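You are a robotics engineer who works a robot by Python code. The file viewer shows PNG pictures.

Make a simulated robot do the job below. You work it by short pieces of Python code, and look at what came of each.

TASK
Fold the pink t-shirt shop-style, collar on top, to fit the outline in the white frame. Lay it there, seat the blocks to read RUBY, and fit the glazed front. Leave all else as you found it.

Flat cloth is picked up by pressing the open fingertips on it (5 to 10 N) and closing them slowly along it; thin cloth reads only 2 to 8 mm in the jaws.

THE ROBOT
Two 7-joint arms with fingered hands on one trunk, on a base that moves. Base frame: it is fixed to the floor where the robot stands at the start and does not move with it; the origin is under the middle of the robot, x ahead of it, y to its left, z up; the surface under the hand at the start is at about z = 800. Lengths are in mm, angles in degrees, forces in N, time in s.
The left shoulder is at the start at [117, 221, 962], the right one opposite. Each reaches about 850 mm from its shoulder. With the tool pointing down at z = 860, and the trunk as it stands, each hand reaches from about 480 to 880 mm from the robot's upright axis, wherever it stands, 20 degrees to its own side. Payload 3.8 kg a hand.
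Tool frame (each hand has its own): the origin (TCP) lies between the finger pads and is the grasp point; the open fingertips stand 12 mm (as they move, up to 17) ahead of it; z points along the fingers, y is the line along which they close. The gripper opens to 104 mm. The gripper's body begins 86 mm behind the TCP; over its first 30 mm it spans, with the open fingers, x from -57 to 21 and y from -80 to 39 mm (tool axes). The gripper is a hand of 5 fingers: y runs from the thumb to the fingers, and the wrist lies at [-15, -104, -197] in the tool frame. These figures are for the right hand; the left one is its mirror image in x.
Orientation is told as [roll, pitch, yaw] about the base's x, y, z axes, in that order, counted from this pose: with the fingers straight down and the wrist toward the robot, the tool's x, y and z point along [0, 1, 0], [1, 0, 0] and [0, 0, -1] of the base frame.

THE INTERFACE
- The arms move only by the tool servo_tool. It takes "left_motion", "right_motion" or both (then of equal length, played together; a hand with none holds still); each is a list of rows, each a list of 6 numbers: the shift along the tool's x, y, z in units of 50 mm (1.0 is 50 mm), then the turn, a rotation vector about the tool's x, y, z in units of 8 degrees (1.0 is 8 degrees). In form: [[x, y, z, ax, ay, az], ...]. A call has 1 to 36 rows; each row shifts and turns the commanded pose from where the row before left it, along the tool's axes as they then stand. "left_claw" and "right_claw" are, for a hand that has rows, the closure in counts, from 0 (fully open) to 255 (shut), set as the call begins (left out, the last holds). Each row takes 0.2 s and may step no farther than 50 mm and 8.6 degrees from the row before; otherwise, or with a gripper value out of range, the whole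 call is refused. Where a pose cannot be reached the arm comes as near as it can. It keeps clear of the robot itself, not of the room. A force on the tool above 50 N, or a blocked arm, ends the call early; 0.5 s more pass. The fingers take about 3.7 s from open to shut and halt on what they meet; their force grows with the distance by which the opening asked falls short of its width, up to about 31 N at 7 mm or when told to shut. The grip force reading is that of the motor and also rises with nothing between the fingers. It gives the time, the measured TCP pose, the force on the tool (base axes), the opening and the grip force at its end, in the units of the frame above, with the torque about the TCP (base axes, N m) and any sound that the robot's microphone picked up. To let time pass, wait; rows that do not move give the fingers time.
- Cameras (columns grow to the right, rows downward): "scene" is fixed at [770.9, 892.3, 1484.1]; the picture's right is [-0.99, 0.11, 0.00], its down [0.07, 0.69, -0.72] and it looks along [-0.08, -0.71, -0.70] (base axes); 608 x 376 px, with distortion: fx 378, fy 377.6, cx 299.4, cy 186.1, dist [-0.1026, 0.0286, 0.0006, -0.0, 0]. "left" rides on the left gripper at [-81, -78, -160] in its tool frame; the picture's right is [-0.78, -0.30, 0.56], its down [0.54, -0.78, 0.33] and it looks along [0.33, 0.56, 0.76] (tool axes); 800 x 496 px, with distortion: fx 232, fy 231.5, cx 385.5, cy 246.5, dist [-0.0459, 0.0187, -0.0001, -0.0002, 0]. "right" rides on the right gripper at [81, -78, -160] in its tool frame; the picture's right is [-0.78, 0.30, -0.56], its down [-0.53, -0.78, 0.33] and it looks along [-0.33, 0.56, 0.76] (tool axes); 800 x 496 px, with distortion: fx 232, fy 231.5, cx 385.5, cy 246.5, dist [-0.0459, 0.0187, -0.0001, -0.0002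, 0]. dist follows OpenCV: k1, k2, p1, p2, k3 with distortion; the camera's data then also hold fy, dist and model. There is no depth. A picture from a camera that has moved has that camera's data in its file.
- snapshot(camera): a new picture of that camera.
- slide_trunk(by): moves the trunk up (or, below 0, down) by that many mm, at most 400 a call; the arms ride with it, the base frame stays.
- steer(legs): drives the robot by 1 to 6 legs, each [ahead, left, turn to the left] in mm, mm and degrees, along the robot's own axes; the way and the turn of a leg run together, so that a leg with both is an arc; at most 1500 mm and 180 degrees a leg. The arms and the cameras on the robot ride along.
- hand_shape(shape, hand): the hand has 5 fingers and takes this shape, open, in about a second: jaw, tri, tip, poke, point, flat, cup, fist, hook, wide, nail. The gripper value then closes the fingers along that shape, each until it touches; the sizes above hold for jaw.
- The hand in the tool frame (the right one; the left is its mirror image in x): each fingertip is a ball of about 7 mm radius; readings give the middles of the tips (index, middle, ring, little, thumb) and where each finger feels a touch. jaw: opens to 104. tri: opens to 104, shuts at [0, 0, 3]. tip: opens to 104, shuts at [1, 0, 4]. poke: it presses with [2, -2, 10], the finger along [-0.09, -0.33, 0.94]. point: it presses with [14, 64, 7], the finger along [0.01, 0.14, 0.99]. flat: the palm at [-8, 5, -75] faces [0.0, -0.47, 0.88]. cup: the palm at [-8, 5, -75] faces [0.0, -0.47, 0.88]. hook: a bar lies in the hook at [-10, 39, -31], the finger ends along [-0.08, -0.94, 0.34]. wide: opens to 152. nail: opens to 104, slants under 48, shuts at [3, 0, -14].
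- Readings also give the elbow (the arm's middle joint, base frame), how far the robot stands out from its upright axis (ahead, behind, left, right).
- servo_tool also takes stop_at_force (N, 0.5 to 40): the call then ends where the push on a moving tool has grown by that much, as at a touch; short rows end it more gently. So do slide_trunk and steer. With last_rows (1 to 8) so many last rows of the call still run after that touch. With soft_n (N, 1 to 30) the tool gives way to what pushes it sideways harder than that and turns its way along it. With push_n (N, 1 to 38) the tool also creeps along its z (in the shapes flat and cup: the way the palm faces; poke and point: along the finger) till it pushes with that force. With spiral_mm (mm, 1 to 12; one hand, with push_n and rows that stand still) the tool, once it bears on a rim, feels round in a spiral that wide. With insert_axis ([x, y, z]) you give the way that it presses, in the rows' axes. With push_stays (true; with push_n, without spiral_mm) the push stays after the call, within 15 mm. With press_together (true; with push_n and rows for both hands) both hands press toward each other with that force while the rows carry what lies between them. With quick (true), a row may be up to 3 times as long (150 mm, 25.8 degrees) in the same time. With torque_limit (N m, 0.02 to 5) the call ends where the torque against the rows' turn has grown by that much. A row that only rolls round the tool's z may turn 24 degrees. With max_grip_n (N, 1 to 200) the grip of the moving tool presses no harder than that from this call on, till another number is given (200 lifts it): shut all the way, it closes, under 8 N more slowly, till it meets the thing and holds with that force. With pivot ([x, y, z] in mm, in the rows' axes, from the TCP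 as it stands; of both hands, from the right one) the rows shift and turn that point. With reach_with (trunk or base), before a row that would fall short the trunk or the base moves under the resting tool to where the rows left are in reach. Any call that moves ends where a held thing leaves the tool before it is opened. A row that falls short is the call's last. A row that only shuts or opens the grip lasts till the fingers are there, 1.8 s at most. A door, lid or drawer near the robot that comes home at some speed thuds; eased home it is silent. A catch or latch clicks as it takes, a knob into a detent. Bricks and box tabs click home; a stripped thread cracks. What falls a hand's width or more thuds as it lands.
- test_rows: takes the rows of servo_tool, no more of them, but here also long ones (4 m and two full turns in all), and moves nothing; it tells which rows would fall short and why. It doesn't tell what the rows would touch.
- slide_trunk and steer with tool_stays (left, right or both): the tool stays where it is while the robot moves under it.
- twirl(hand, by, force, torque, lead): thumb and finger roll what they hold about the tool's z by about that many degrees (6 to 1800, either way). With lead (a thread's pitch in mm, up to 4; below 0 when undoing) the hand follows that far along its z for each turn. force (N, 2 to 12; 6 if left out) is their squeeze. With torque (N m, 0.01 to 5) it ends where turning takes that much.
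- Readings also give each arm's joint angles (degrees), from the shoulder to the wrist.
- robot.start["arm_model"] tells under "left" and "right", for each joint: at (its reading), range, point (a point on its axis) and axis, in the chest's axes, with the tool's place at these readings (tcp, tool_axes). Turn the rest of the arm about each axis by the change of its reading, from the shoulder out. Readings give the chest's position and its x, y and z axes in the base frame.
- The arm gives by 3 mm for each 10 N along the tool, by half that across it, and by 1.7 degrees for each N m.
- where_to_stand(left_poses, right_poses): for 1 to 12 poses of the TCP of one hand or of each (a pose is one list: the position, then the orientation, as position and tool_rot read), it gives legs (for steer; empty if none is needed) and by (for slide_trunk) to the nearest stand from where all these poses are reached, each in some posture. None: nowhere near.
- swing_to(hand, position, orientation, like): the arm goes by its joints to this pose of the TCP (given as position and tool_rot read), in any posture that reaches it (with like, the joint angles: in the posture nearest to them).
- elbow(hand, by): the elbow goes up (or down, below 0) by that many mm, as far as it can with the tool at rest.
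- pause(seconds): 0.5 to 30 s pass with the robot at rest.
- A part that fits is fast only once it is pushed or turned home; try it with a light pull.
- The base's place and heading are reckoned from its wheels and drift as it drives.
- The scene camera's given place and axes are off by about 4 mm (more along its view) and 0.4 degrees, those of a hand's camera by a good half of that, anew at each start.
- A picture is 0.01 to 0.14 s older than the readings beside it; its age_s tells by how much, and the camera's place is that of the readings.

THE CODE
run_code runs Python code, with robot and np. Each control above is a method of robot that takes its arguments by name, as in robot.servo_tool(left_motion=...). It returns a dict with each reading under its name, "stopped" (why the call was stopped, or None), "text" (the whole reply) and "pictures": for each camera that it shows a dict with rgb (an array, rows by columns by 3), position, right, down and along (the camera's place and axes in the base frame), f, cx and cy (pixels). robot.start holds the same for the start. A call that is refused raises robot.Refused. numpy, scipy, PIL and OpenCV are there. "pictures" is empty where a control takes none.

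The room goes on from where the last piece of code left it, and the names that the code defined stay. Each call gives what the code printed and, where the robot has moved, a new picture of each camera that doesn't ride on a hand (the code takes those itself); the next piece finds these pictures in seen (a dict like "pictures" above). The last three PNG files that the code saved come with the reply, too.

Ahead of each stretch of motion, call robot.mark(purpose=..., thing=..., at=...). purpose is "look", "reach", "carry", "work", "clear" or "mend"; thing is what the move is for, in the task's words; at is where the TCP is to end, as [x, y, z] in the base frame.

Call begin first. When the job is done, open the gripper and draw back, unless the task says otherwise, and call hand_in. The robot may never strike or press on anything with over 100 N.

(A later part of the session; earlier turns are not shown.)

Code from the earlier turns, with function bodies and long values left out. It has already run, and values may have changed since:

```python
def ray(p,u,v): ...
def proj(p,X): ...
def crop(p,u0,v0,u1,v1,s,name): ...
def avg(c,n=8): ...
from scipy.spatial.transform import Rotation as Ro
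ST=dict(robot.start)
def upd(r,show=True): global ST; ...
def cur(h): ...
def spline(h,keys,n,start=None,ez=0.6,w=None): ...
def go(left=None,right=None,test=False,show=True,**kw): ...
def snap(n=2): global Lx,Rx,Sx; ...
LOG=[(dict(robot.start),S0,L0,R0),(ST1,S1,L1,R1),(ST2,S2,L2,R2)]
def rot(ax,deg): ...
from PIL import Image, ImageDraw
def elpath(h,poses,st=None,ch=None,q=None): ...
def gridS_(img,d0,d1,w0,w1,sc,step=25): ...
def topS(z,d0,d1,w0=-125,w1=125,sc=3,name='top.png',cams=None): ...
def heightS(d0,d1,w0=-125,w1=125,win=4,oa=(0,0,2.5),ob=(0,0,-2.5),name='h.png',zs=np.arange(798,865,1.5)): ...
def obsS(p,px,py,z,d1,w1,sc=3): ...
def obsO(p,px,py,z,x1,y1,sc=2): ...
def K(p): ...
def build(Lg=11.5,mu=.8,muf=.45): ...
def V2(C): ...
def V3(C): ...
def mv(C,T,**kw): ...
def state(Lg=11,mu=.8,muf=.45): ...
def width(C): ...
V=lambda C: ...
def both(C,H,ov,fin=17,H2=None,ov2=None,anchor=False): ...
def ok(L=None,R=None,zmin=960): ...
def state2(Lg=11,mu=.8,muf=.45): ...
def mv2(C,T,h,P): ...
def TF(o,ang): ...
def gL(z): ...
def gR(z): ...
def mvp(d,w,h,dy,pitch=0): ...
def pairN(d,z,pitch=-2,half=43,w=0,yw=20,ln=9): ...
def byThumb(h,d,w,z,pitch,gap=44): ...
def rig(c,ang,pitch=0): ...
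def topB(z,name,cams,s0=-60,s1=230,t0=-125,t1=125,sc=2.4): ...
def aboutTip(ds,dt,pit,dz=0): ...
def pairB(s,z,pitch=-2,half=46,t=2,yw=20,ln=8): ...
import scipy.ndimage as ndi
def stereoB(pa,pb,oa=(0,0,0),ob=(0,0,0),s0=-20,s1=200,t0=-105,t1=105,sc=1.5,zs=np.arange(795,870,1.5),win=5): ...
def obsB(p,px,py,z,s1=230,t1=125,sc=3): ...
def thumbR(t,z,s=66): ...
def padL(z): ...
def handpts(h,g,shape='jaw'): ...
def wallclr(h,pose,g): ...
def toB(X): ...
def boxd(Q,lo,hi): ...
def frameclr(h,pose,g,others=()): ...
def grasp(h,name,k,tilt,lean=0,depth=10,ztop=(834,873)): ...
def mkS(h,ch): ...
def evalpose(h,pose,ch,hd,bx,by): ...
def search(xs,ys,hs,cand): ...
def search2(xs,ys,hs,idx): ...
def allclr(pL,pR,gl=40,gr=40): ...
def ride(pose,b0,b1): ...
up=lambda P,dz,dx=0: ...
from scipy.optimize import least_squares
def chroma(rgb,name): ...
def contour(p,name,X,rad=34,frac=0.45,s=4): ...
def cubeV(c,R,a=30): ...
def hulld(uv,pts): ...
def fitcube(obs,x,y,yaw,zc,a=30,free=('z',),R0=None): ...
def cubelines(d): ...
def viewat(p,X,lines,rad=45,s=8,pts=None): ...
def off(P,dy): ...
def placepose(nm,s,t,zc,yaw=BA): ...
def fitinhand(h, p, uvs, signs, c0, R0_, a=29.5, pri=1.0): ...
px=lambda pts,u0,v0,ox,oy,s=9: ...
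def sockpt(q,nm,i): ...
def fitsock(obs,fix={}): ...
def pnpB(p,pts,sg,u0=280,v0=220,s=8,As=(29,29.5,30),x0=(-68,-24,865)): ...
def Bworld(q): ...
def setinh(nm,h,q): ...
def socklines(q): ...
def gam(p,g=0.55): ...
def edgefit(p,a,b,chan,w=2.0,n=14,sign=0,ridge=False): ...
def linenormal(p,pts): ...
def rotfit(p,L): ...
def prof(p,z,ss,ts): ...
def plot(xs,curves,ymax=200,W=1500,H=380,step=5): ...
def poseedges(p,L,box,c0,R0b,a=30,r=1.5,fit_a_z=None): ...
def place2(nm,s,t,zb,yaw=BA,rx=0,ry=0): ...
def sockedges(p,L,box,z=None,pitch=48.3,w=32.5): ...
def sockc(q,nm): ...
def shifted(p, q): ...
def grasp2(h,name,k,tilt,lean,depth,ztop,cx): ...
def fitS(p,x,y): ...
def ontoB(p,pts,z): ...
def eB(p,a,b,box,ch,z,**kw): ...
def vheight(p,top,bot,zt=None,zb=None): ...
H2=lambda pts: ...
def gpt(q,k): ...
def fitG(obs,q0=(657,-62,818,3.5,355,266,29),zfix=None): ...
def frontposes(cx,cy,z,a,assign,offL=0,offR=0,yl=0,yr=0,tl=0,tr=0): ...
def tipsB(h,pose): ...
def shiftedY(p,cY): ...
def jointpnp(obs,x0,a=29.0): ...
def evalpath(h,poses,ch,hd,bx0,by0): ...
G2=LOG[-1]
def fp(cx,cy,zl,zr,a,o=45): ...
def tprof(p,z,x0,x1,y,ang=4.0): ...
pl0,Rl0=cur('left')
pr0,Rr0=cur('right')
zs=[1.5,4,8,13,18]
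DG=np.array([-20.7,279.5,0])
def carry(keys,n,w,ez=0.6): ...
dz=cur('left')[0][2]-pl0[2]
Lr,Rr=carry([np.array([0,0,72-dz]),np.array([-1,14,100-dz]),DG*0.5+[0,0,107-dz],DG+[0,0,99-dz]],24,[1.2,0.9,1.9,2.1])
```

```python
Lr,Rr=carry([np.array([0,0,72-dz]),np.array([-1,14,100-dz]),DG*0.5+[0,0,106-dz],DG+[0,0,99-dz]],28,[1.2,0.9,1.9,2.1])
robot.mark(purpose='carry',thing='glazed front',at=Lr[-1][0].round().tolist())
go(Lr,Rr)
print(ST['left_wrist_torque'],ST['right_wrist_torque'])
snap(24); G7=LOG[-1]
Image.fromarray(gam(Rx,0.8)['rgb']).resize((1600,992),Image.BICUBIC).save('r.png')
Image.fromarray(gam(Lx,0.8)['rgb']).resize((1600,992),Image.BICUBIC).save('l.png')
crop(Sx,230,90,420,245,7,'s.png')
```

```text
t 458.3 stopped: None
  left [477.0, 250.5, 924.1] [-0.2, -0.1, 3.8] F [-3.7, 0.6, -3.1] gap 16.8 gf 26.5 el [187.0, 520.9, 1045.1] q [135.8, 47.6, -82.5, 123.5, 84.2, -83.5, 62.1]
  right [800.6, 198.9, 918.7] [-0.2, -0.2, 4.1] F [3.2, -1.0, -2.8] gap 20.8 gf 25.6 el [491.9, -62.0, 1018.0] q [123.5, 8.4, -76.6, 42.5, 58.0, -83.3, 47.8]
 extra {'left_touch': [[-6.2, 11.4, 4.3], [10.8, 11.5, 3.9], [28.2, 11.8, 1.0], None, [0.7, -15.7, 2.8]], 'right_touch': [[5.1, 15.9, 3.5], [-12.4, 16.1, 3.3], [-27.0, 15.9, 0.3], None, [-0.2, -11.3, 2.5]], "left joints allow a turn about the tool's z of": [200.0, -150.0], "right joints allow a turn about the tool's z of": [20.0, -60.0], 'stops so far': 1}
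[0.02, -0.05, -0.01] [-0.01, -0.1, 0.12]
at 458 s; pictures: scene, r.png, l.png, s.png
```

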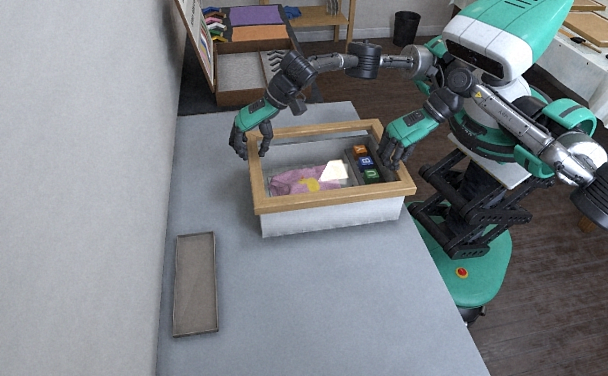

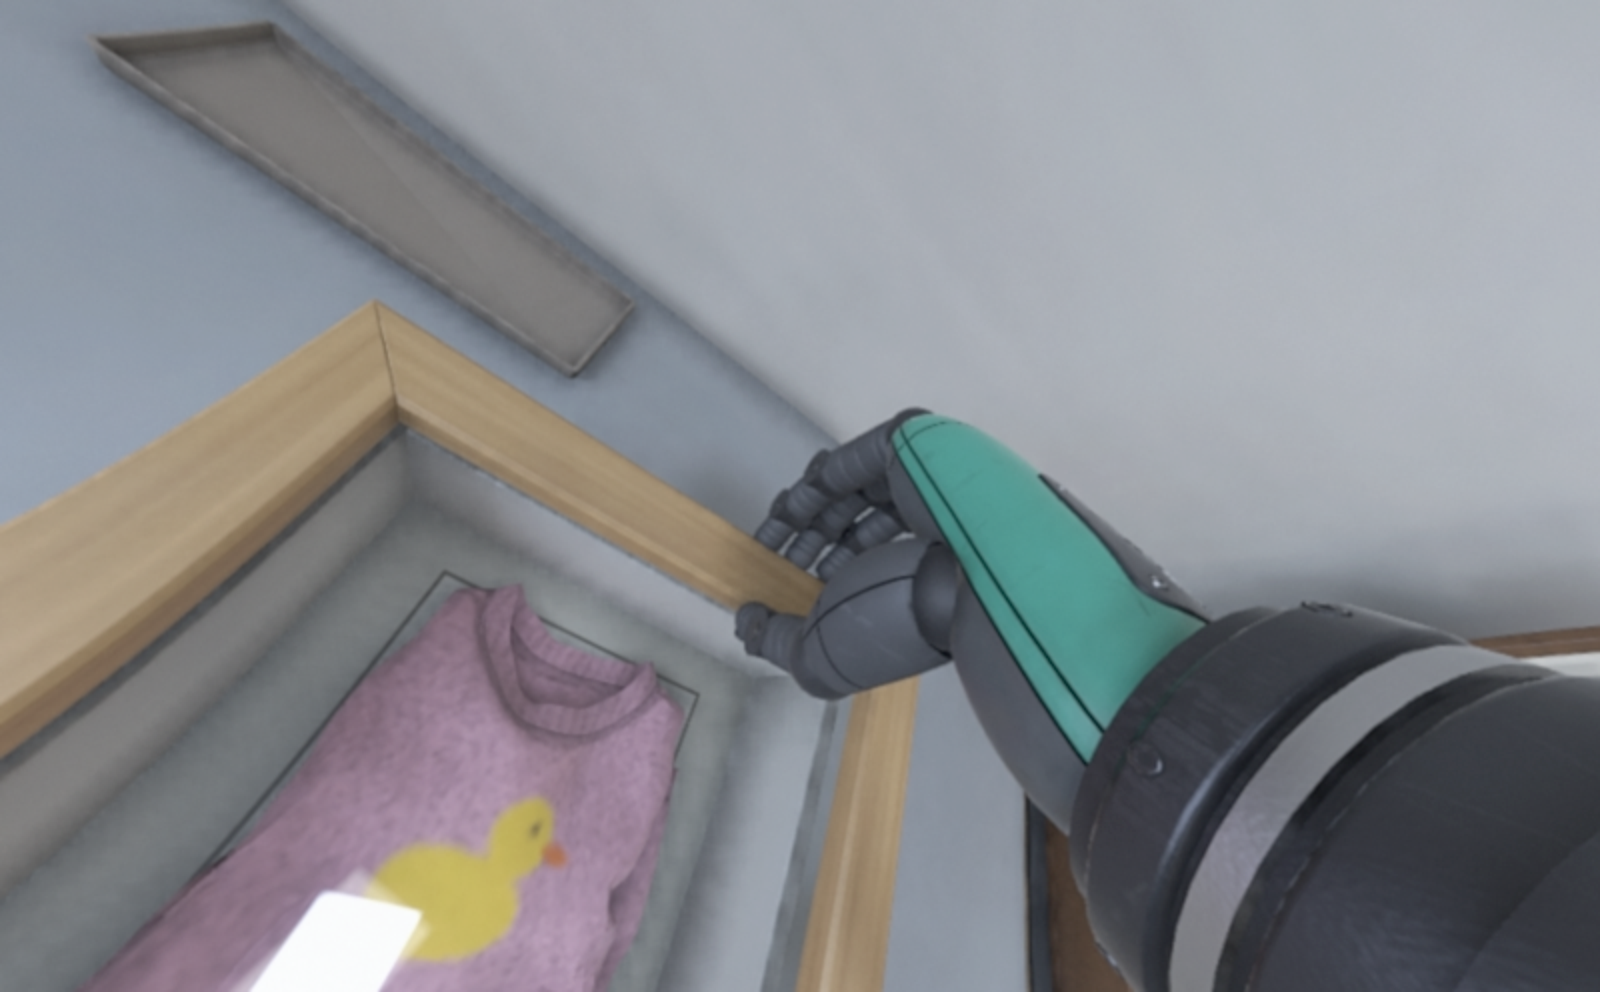

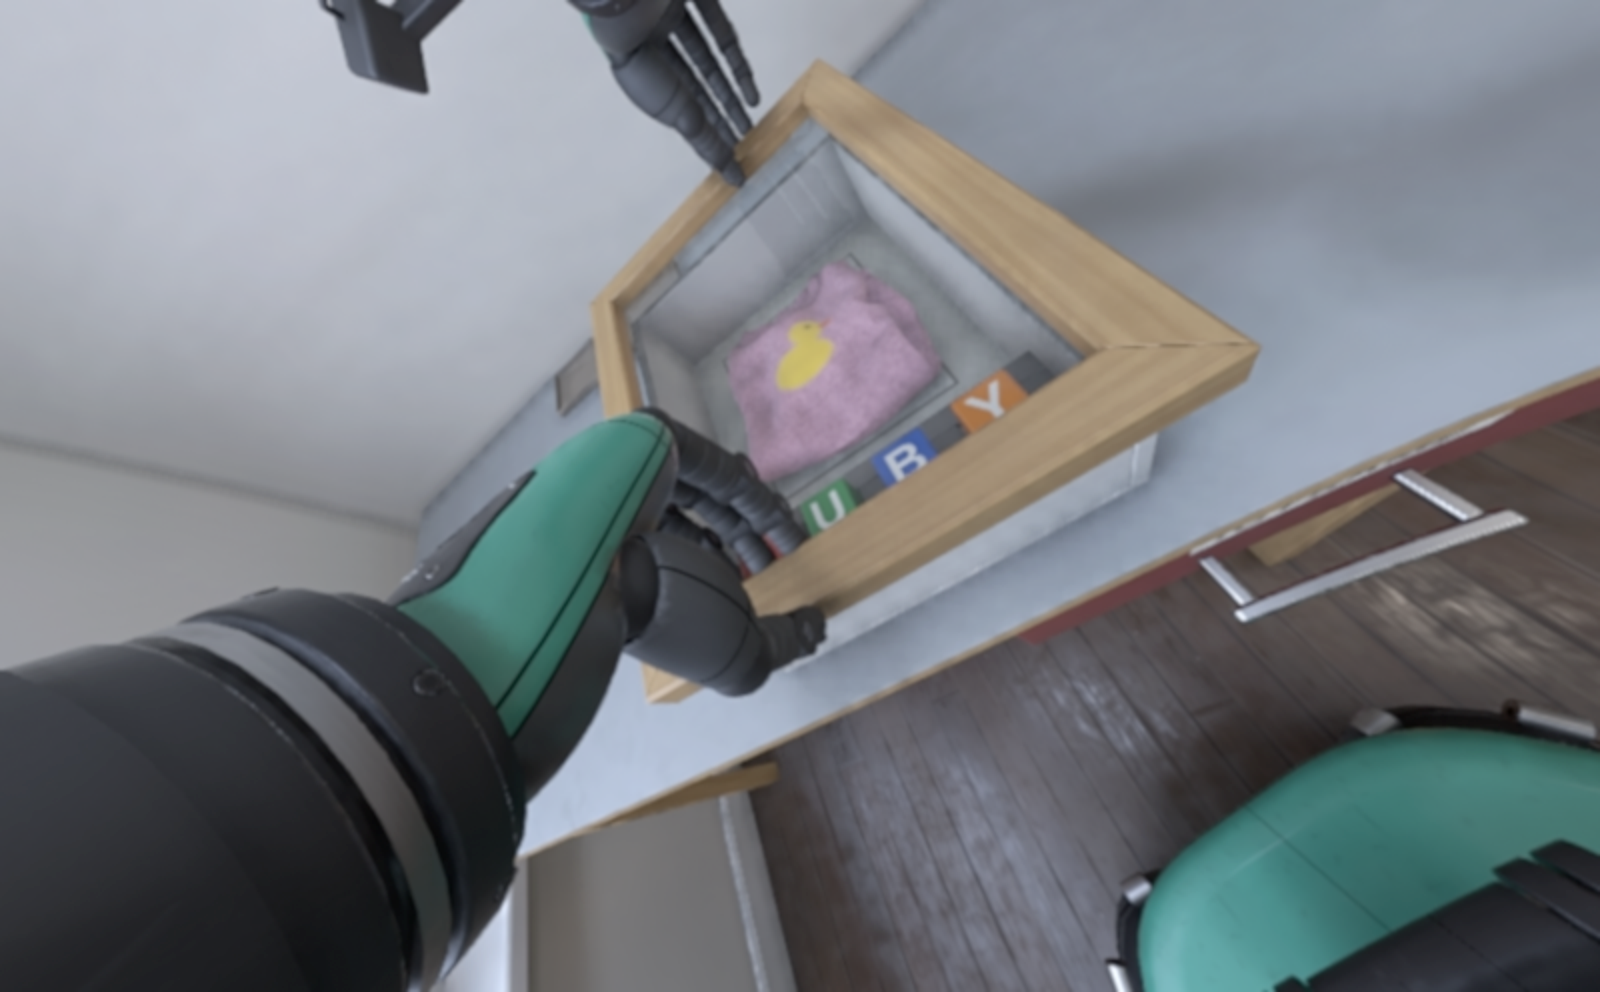

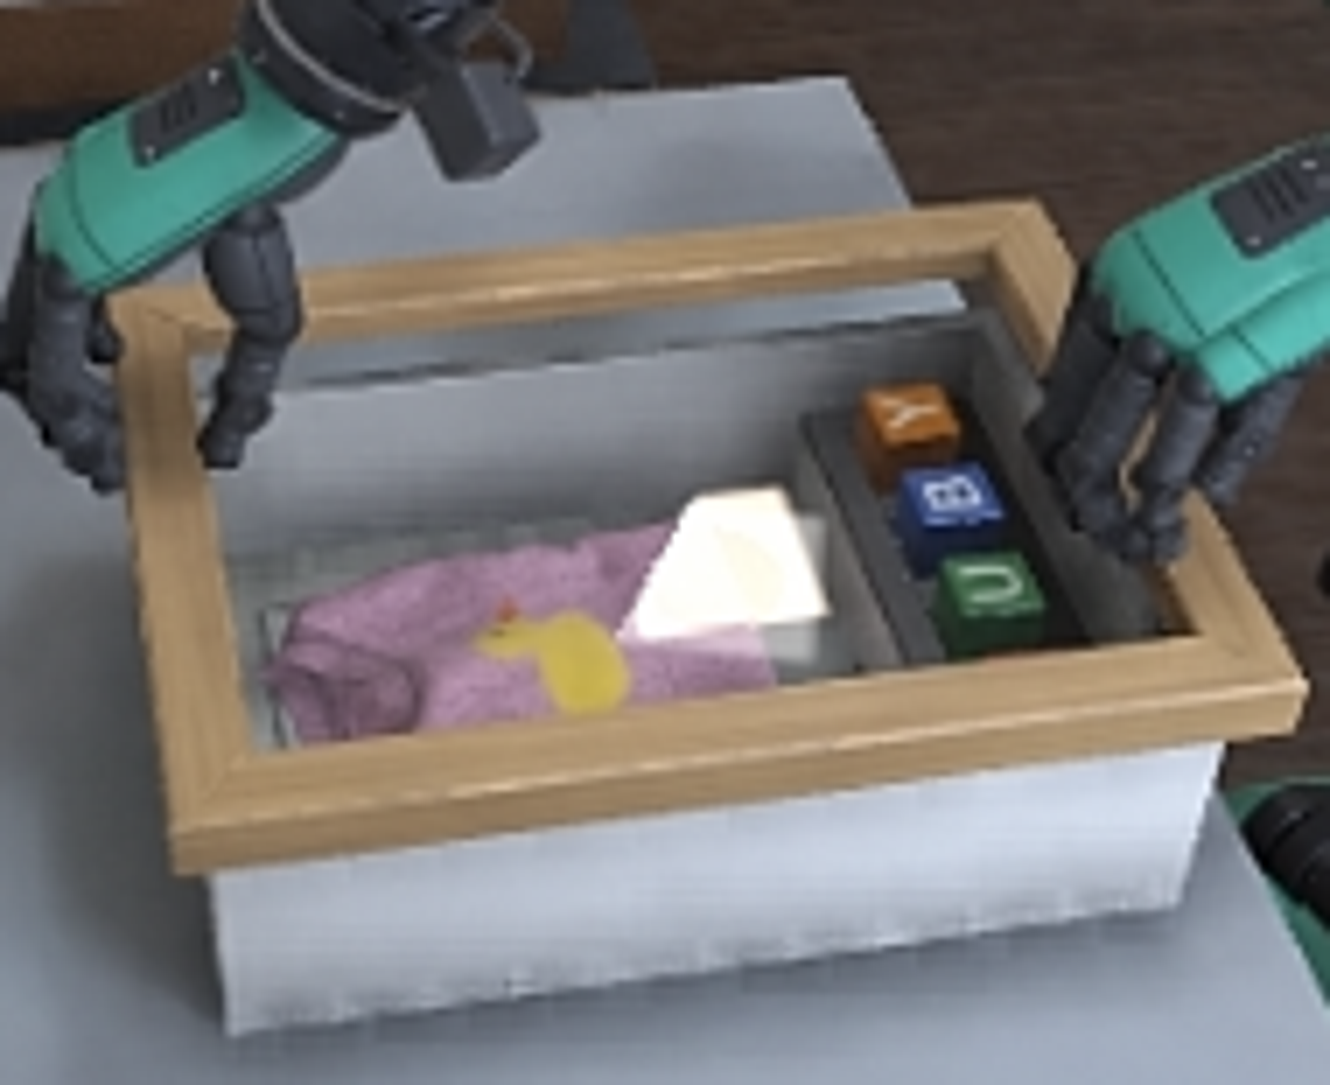

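```python
S7,L7,R7=avg('scene',30),avg('left',40),avg('right',40)
crop(gam(R7,0.7),0,140,400,400,4,'r.png'); crop(gam(L7,0.7),285,20,645,260,4,'l.png'); crop(gam(R7,0.7),360,320,480,496,6,'r0.png')
```

```text
at 458 s; pictures: r.png, l.png, r0.png
```

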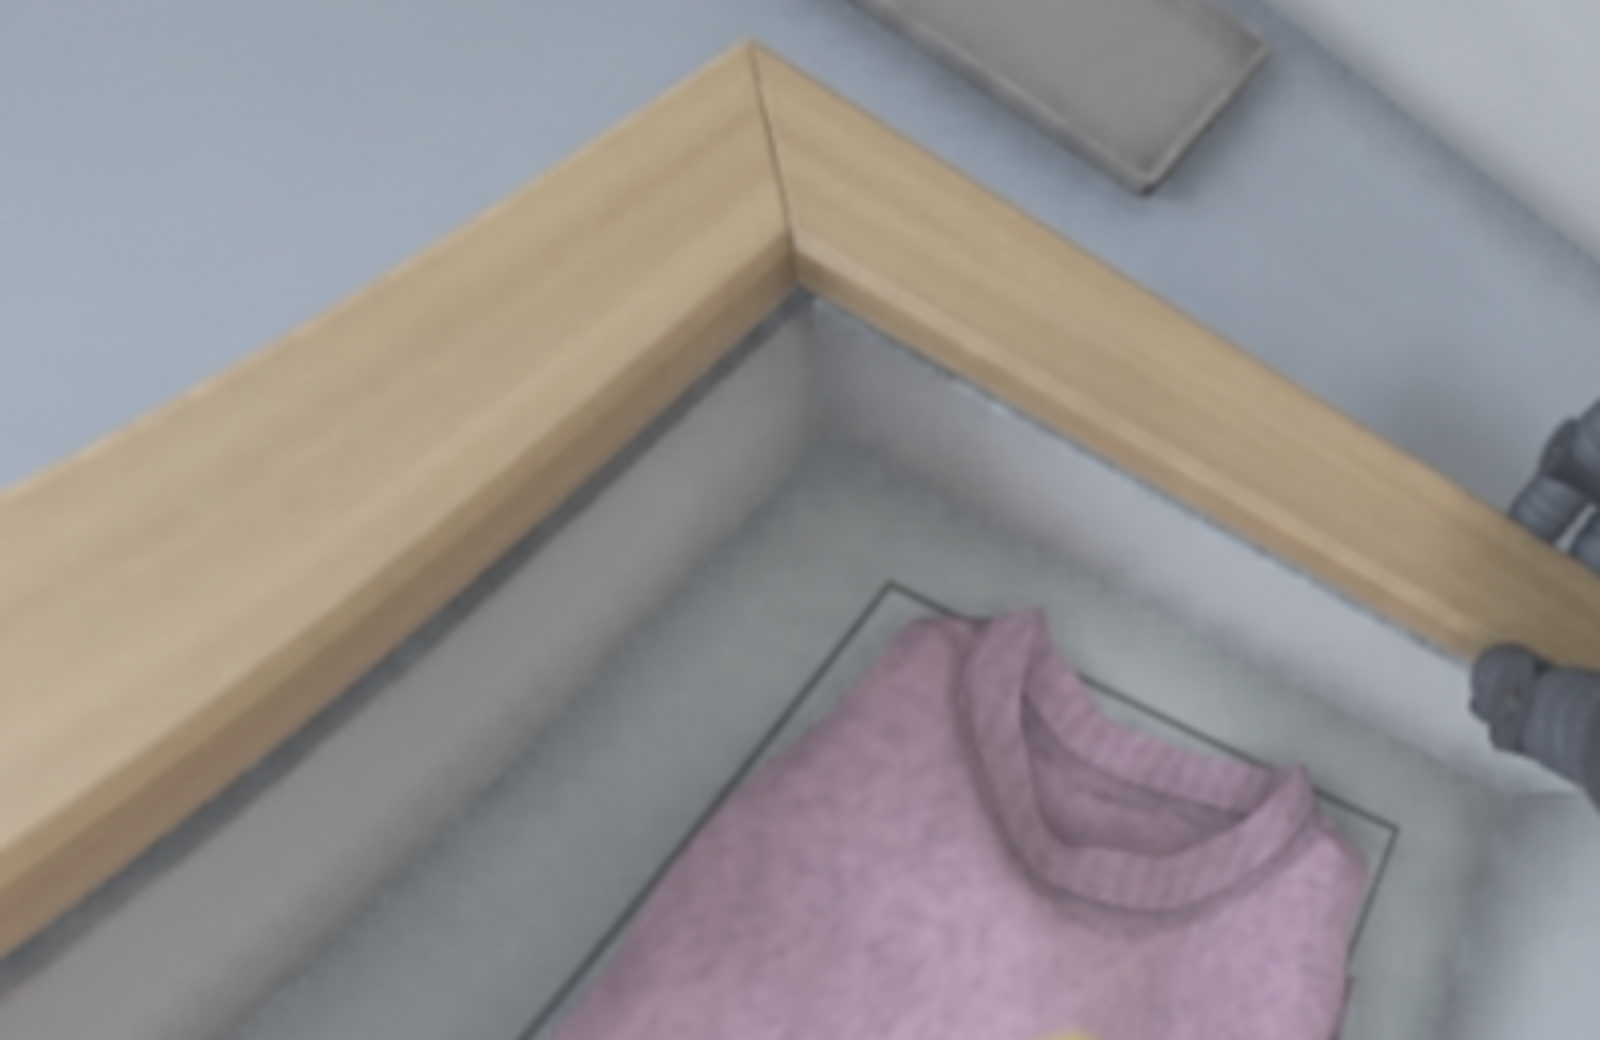

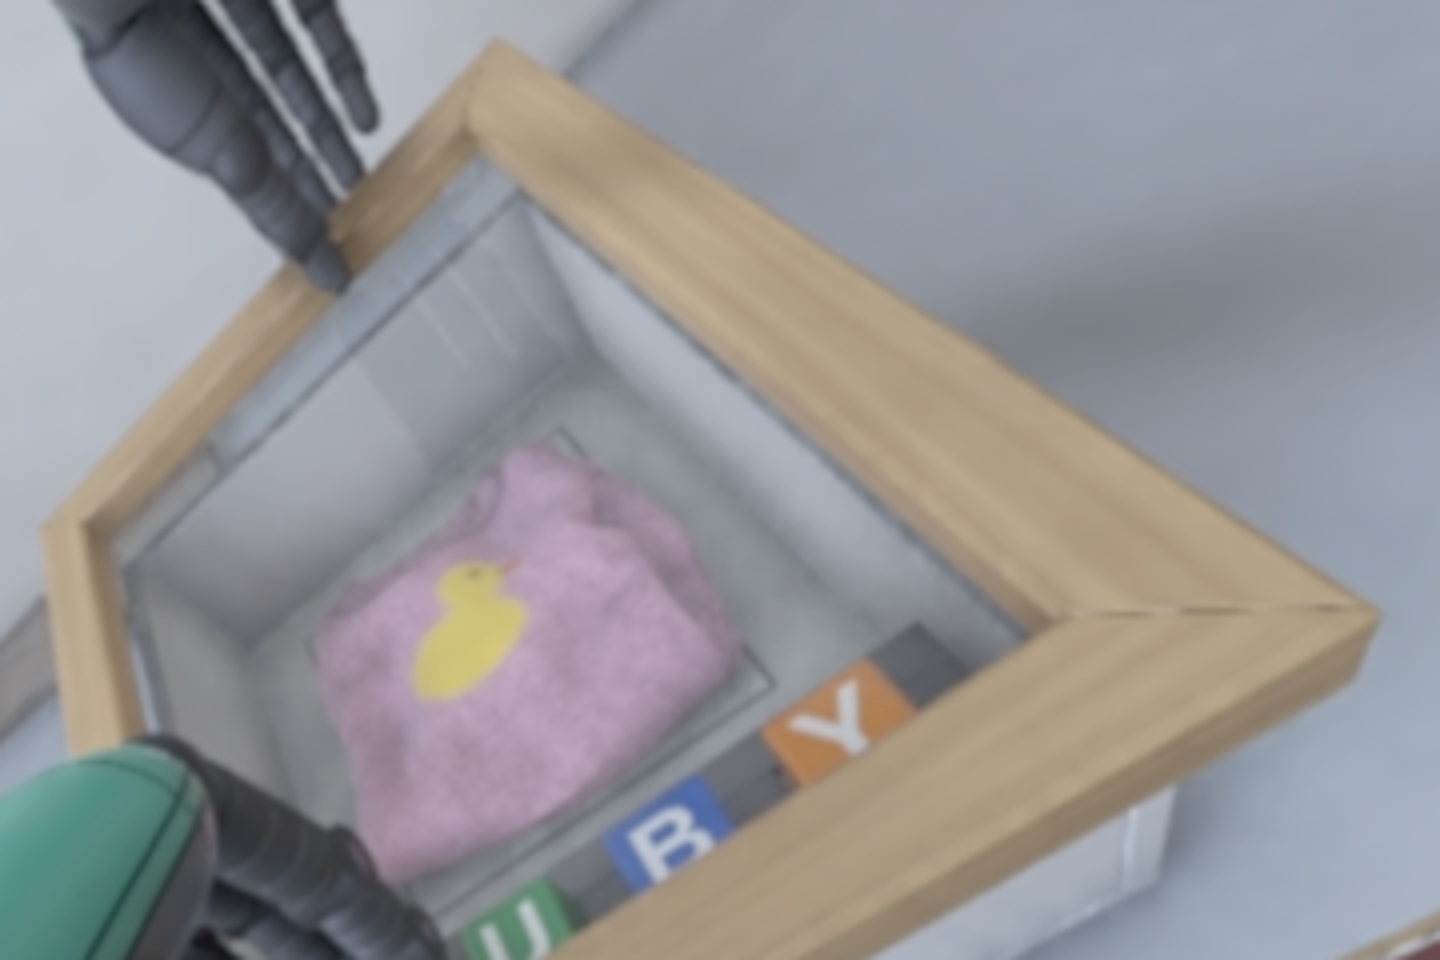

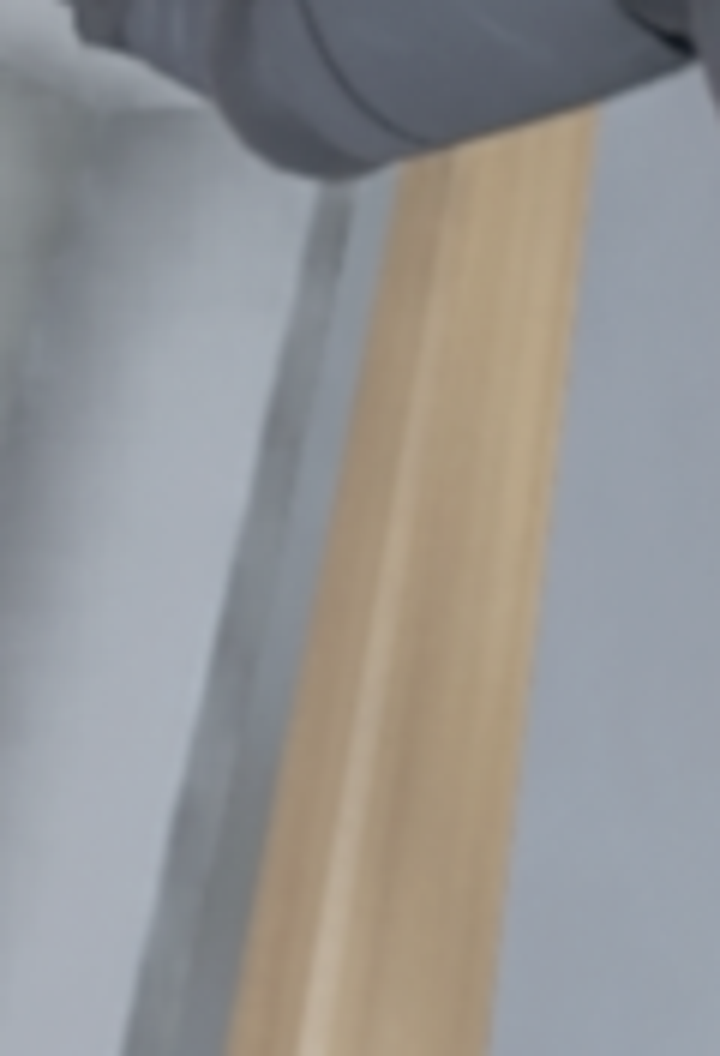

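```python
def refine(p,uv,nrm,ch,w=1.4,ridge=0):
    im=np.asarray(p['rgb']).astype(float); c=im.sum(2) if ch=='l' else im[...,0]-im[...,2]
    d=np.array([-nrm[1],nrm[0]]); o=np.arange(-w,w+.01,0.1)
    pr=np.mean([ndi.map_coordinates(c,[(uv+k*d)[1]+o*nrm[1],(uv+k*d)[0]+o*nrm[0]],order=3,mode='nearest') for k in np.arange(-3,3.1,1)],0)
    g=(pr.max()-pr) if ridge else np.abs(np.gradient(pr)); g=np.clip(g-0.6*g.max(),0,None); return uv+nrm*(g@o)/g.sum()
PN=dict(bx=640.3,by=223,ba=4.0,Lb=327,Wb=236,wb=10,Hb=80,olf=130,zo=-74,fx=640,fy=223,fz=920,fa=4.0,frx=0,fry=0,Lf=351,Wf=260,wf=28,hi=13.2,hf=21)
def lineof(P,obj,side,lev):
    if obj=='b':
        c=np.array([P['bx'],P['by'],880.]); R=rot([0,0,1],P['ba']); a,b=P['Lb']/2,P['Wb']/2
        if lev=='ol':
            e={'F':P['olf'],'N':P['olf']-180,'L':75,'R':-75}[side]; z=P['zo']
        else:
            i={'it':P['wb'],'ot':0,'mt':P['wb']/2,'ob':0}[lev]; z=-P['Hb'] if lev=='ob' else 0
            e={'F':a-i,'N':-a+i,'L':b-i,'R':-b+i}[side]
    else:
        c=np.array([P['fx'],P['fy'],P['fz']]); R=rot([0,0,1],P['fa'])@rot([1,0,0],P['frx'])@rot([0,1,0],P['fry']); a,b=P['Lf']/2,P['Wf']/2
        i,z={'ot':(0.4,-0.3),'ib':(P['wf'],-P['hi']),'ob':(0,-P['hf']),'it':(P['wf']-2.3,0)}[lev]
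        e={'F':a-i,'N':-a+i,'L':b-i,'R':-b+i}[side]
    return (c+R@[e,0,z],R[:,1]) if side in 'FN' else (c+R@[0,e,z],R[:,0])
def mkobs(key,p,box,items,P=PN):
    out=[]; o=np.array(p['position'],float)
    for obj,side,lev,ch,pts in items:
        X,d=lineof(P,obj,side,lev)
        for uv in px(pts,box[0],box[1],0,0,box[2]):
            r=ray(p,*uv); t=np.linalg.lstsq(np.c_[d,-r],o-X,rcond=None)[0][0]; Y=X+t*d
            q=proj(p,np.array([Y,Y+d])); e=(q[1]-q[0])/np.linalg.norm(q[1]-q[0]); n=np.array([-e[1],e[0]])
            u2=uv if ch is None else refine(p,uv,n,ch[0],ridge=len(ch)>1)
            out.append((key,obj,side,lev,ray(p,*u2),p['f']*(0.5 if ch is None else 1)))
    return out
def bundle(OBS,cams,P0=PN,fixed=(),pri={},show=True):
    names=[k for k in P0 if k not in fixed]; ck=list(cams)
    def f(x):
        P=dict(P0); P.update(zip(names,x)); res=[]; C={}
        for i,k in enumerate(ck):
            v=x[len(names)+6*i:len(names)+6*i+6]; C[k]=(np.array(cams[k]['position'])+v[:3],Ro.from_rotvec(np.radians(v[3:])).as_matrix()); res+=list(v/np.array([4,4,4,.5,.5,.5])*0.3)
        cache={}
        for key,obj,side,lev,r,w in OBS:
            if (obj,side,lev) not in cache: cache[obj,side,lev]=lineof(P,obj,side,lev)
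            X,d=cache[obj,side,lev]; o,Rc=C[key]; n=np.cross(X-o,d); n/=np.linalg.norm(n); res.append(w*(n@(Rc@r)))
        for k,(m,s) in pri.items(): res.append(0.3*(P[k]-m)/s)
        return np.array(res)
    o=least_squares(f,np.r_[[P0[k] for k in names],np.zeros(6*len(ck))],loss='soft_l1',f_scale=0.4)
    P=dict(P0); P.update(zip(names,o.x)); r=f(o.x)[6*len(ck):6*len(ck)+len(OBS)]
    d=rot([0,0,1],-P['ba'])@[P['fx']-P['bx'],P['fy']-P['by'],P['fz']-P['hf']-880]
    if show:
        print({k:round(float(v),1) for k,v in P.items()}); print('cams',o.x[len(names):].reshape(-1,6).round(1).tolist())
        print('rms',np.sqrt(np.mean(r**2)).round(2),'worst',[(OBS[i][:4],round(float(r[i]),1)) for i in np.argsort(-abs(r))[:6]])
    print('front - frame: ds,dt,gap',d.round(2),'dyaw',round(P['fa']-P['ba'],2),'rx,ry',round(P['frx'],2),round(P['fry'],2))
    return P
OB=mkobs('R',R7,(0,140,4),[('f','L','ot','c',[(20,484),(300,325),(600,137)]),('f','F','ot','c',[(850,100),(1200,320),(1480,497)]),('f','L','ib','c',[(20,945),(400,645),(750,328)]),('f','F','ib','c',[(870,325),(1150,482),(1420,630)]),
 ('b','L','it','l',[(30,975),(400,670),(760,338)]),('b','F','it','l',[(880,340),(1100,462),(1250,547)]),('b','L','ol','lr',[(540,1020),(700,825),(870,605)]),('b','F','ol','lr',[(920,597),(1170,720),(1370,817)]),('b','R','ol','lr',[(1390,850),(1378,885)])])
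OB+=mkobs('R',R7,(360,320,6),[('b','R','it','l',[(310,220),(243,520),(135,1000)]),('b','R','ot','l',[(347,230),(305,420)]),('f','R','ib','c',[(392,210),(325,570),(238,1000)]),('f','R','ot','c',[(592,150),(548,550),(495,1000)])])
OB+=mkobs('L',L7,(285,20,4),[('f','R','ot','c',[(600,100),(950,325),(1300,560)]),('f','F','ot','c',[(470,68),(200,362),(80,490)]),('f','L','ot','c',[(45,570),(65,730)]),('f','N','ob','c',[(1300,705),(1050,845),(880,935)]),('f','F','ib','c',[(450,188),(250,385),(140,505)]),('f','R','ib','c',[(560,228),(800,440),(1000,610)]),('f','L','ib','c',[(115,600),(138,715)]),('f','N','it','c',[(1000,660),(800,795),(620,915)]),
 ('b','F','mt','lr',[(470,243),(300,400),(160,535)]),('b','R','it','l',[(570,245),(800,450),(1000,632)]),('b','L','it','l',[(140,610),(158,710)]),('b','N','ob','l',[(1140,893),(1050,942)]),('b','R','ol','lr',[(572,440),(762,672)]),('b','N','ol','lr',[(740,710),(620,790),(500,865)])])
OS=mkobs('S',G2[1],(230,90,7),[('b','F','ot','l',[(160,480),(180,620),(205,790)]),('b','R','ot','l',[(250,388),(560,353),(850,322)]),('b','N','ot','l',[(1040,385),(1120,535),(1195,675)]),('b','L','ob','l',[(300,1026),(700,972),(1100,917)]),('b','F','it','l',[(185,480),(205,620),(228,790)]),('b','N','it','l',[(1020,400),(1095,545),(1160,665)]),('b','L','it','l',[(350,830),(650,792),(1100,728)])])
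OS7=mkobs('S',S7,(230,90,7),[('f','F','ot','c',[(135,570),(150,690),(162,790)]),('f','R','ot','c',[(350,268),(650,240),(950,208)]),('f','N','ot','c',[(1052,230),(1235,555),(1285,645)]),('f','L','ob','c',[(300,862),(700,812),(1150,752)]),('f','R','ib','c',[(350,335),(650,305),(900,282)]),('f','L','it','c',[(350,747),(700,702),(1100,648)]),('f','F','it','c',[(222,560),(240,700)])])
cams={'L':L7,'R':R7,'S':S7}
PRI={'Hb':(80,2),'zo':(-74,3),'hf':(21,1),'hi':(13.2,1),'wf':(28,1),'wb':(10,1),'Lf':(351,2),'Wf':(260,2)}
P7=bundle(OB+OS+OS7,cams,pri=PRI)
_=bundle(OB,{'L':L7,'R':R7},pri=dict(PRI,Lb=(P7['Lb'],1),Wb=(P7['Wb'],1)),show=False)
```

```text
{'bx': 639.8, 'by': 222.0, 'ba': 4.1, 'Lb': 326.6, 'Wb': 236.6, 'wb': 9.3, 'Hb': 81.3, 'olf': 129.1, 'zo': -73.5, 'fx': 638.1, 'fy': 223.7, 'fz': 918.0, 'fa': 4.0, 'frx': -1.4, 'fry': 0.3, 'Lf': 352.2, 'Wf': 262.0, 'wf': 27.8, 'hi': 12.4, 'hf': 21.0}
cams [[-1.2, -2.0, -3.2, 0.2, 0.1, -0.1], [-0.3, 0.7, -2.4, -0.2, -0.5, 0.1], [1.5, 1.2, -3.9, -0.1, 0.4, 0.0]]
rms 0.42 worst [(('L', 'b', 'L', 'it'), -3.7), (('L', 'f', 'N', 'ob'), 1.4), (('S', 'f', 'F', 'it'), -0.8), (('S', 'f', 'F', 'it'), -0.8), (('S', 'b', 'F', 'ot'), 0.5), (('L', 'f', 'R', 'ib'), -0.5)]
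front - frame: ds,dt,gap [-1.57  1.74 17.03] dyaw -0.08 rx,ry -1.35 0.32
front - frame: ds,dt,gap [-1.11  2.06 16.38] dyaw -0.08 rx,ry -1.58 0.22
at 458 s; pictures: none, as the robot has not moved
```

```python
def moveF(P,d,rx=0,ry=0,rz=0,spread=0):
    c=np.array([P['fx'],P['fy'],P['fz']]); B_=rot([0,0,1],P['ba']); Q=B_@rot([0,0,1],rz)@rot([1,0,0],rx)@rot([0,1,0],ry)@B_.T; out=[]
    for h,sg in (('left',-1),('right',1)):
        p,R=cur(h); out.append((c+Q@(p-c)+B_@(np.array(d,float)+[sg*spread,0,0]),Q@R))
    return out
seq=[moveF(P7,[1.5*u,-1.8*u,-z],1.3*u,-0.25*u,0.08*u,0.4*u) for u,z in ((0.5,2.5),(1,6),(1,9.5),(1,12.5),(1,15),(1,17),(1,19),(1,21),(1,23),(1,25),(1,27),(1,29),(1,31))]
robot.mark(purpose='carry',thing='glazed front',at=seq[9][0][0].round().tolist())
z0=(cur('left')[0][2],cur('right')[0][2])
go([s[0] for s in seq],[s[1] for s in seq],stop_at_force=4)
print('sank',z0[0]-cur('left')[0][2],z0[1]-cur('right')[0][2],ST['left_wrist_torque'],ST['right_wrist_torque'])
snap(24); G8=LOG[-1]
Image.fromarray(gam(Rx,0.8)['rgb']).resize((1600,992),Image.BICUBIC).save('r.png')
Image.fromarray(gam(Lx,0.8)['rgb']).resize((1600,992),Image.BICUBIC).save('l.png')
crop(Sx,230,90,420,245,7,'s.png')
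```

```text
t 460.8 stopped: stopped in row 10 (left hand): the force on the tool changed by as much as was asked; the commanded pose now lies on the row's line, as far along as the tool got
  left [479.0, 248.8, 904.4] [1.3, -0.3, 4.0] F [-2.3, 2.2, -1.8] gap 16.8 gf 26.3 el [191.0, 519.9, 1042.9] q [135.4, 47.0, -85.1, 125.2, 81.0, -82.7, 64.0]
  right [802.4, 197.3, 897.1] [1.4, -0.5, 4.4] F [0.9, -0.3, -3.0] gap 20.5 gf 25.8 el [499.0, -77.0, 1002.9] q [120.7, 11.6, -76.2, 47.9, 57.1, -81.5, 50.5]
 extra {'left_touch': [[-8.1, 11.3, 4.2], [11.3, 10.6, 3.8], [28.5, 11.8, 2.2], None, [-1.2, -17.1, 3.3]], 'right_touch': [[6.7, 15.8, 4.7], [-11.8, 15.5, 3.1], [-27.6, 15.9, 2.2], None, [0.0, -11.4, 3.3]], "left joints allow a turn about the tool's z of": [200.0, -150.0], "right joints allow a turn about the tool's z of": [20.0, -60.0], 'stops so far': 1, 'stopped in row 10 (left hand)': "the force on the tool changed by as much as was asked; the commanded pose now lies on the row's line, as far along as the tool got"}
sank 19.700000000000045 21.600000000000023 [0.11, -0.12, 0.05] [-0.03, -0.09, 0.03]
at 461 s; pictures: scene, r.png, l.png, s.png
```

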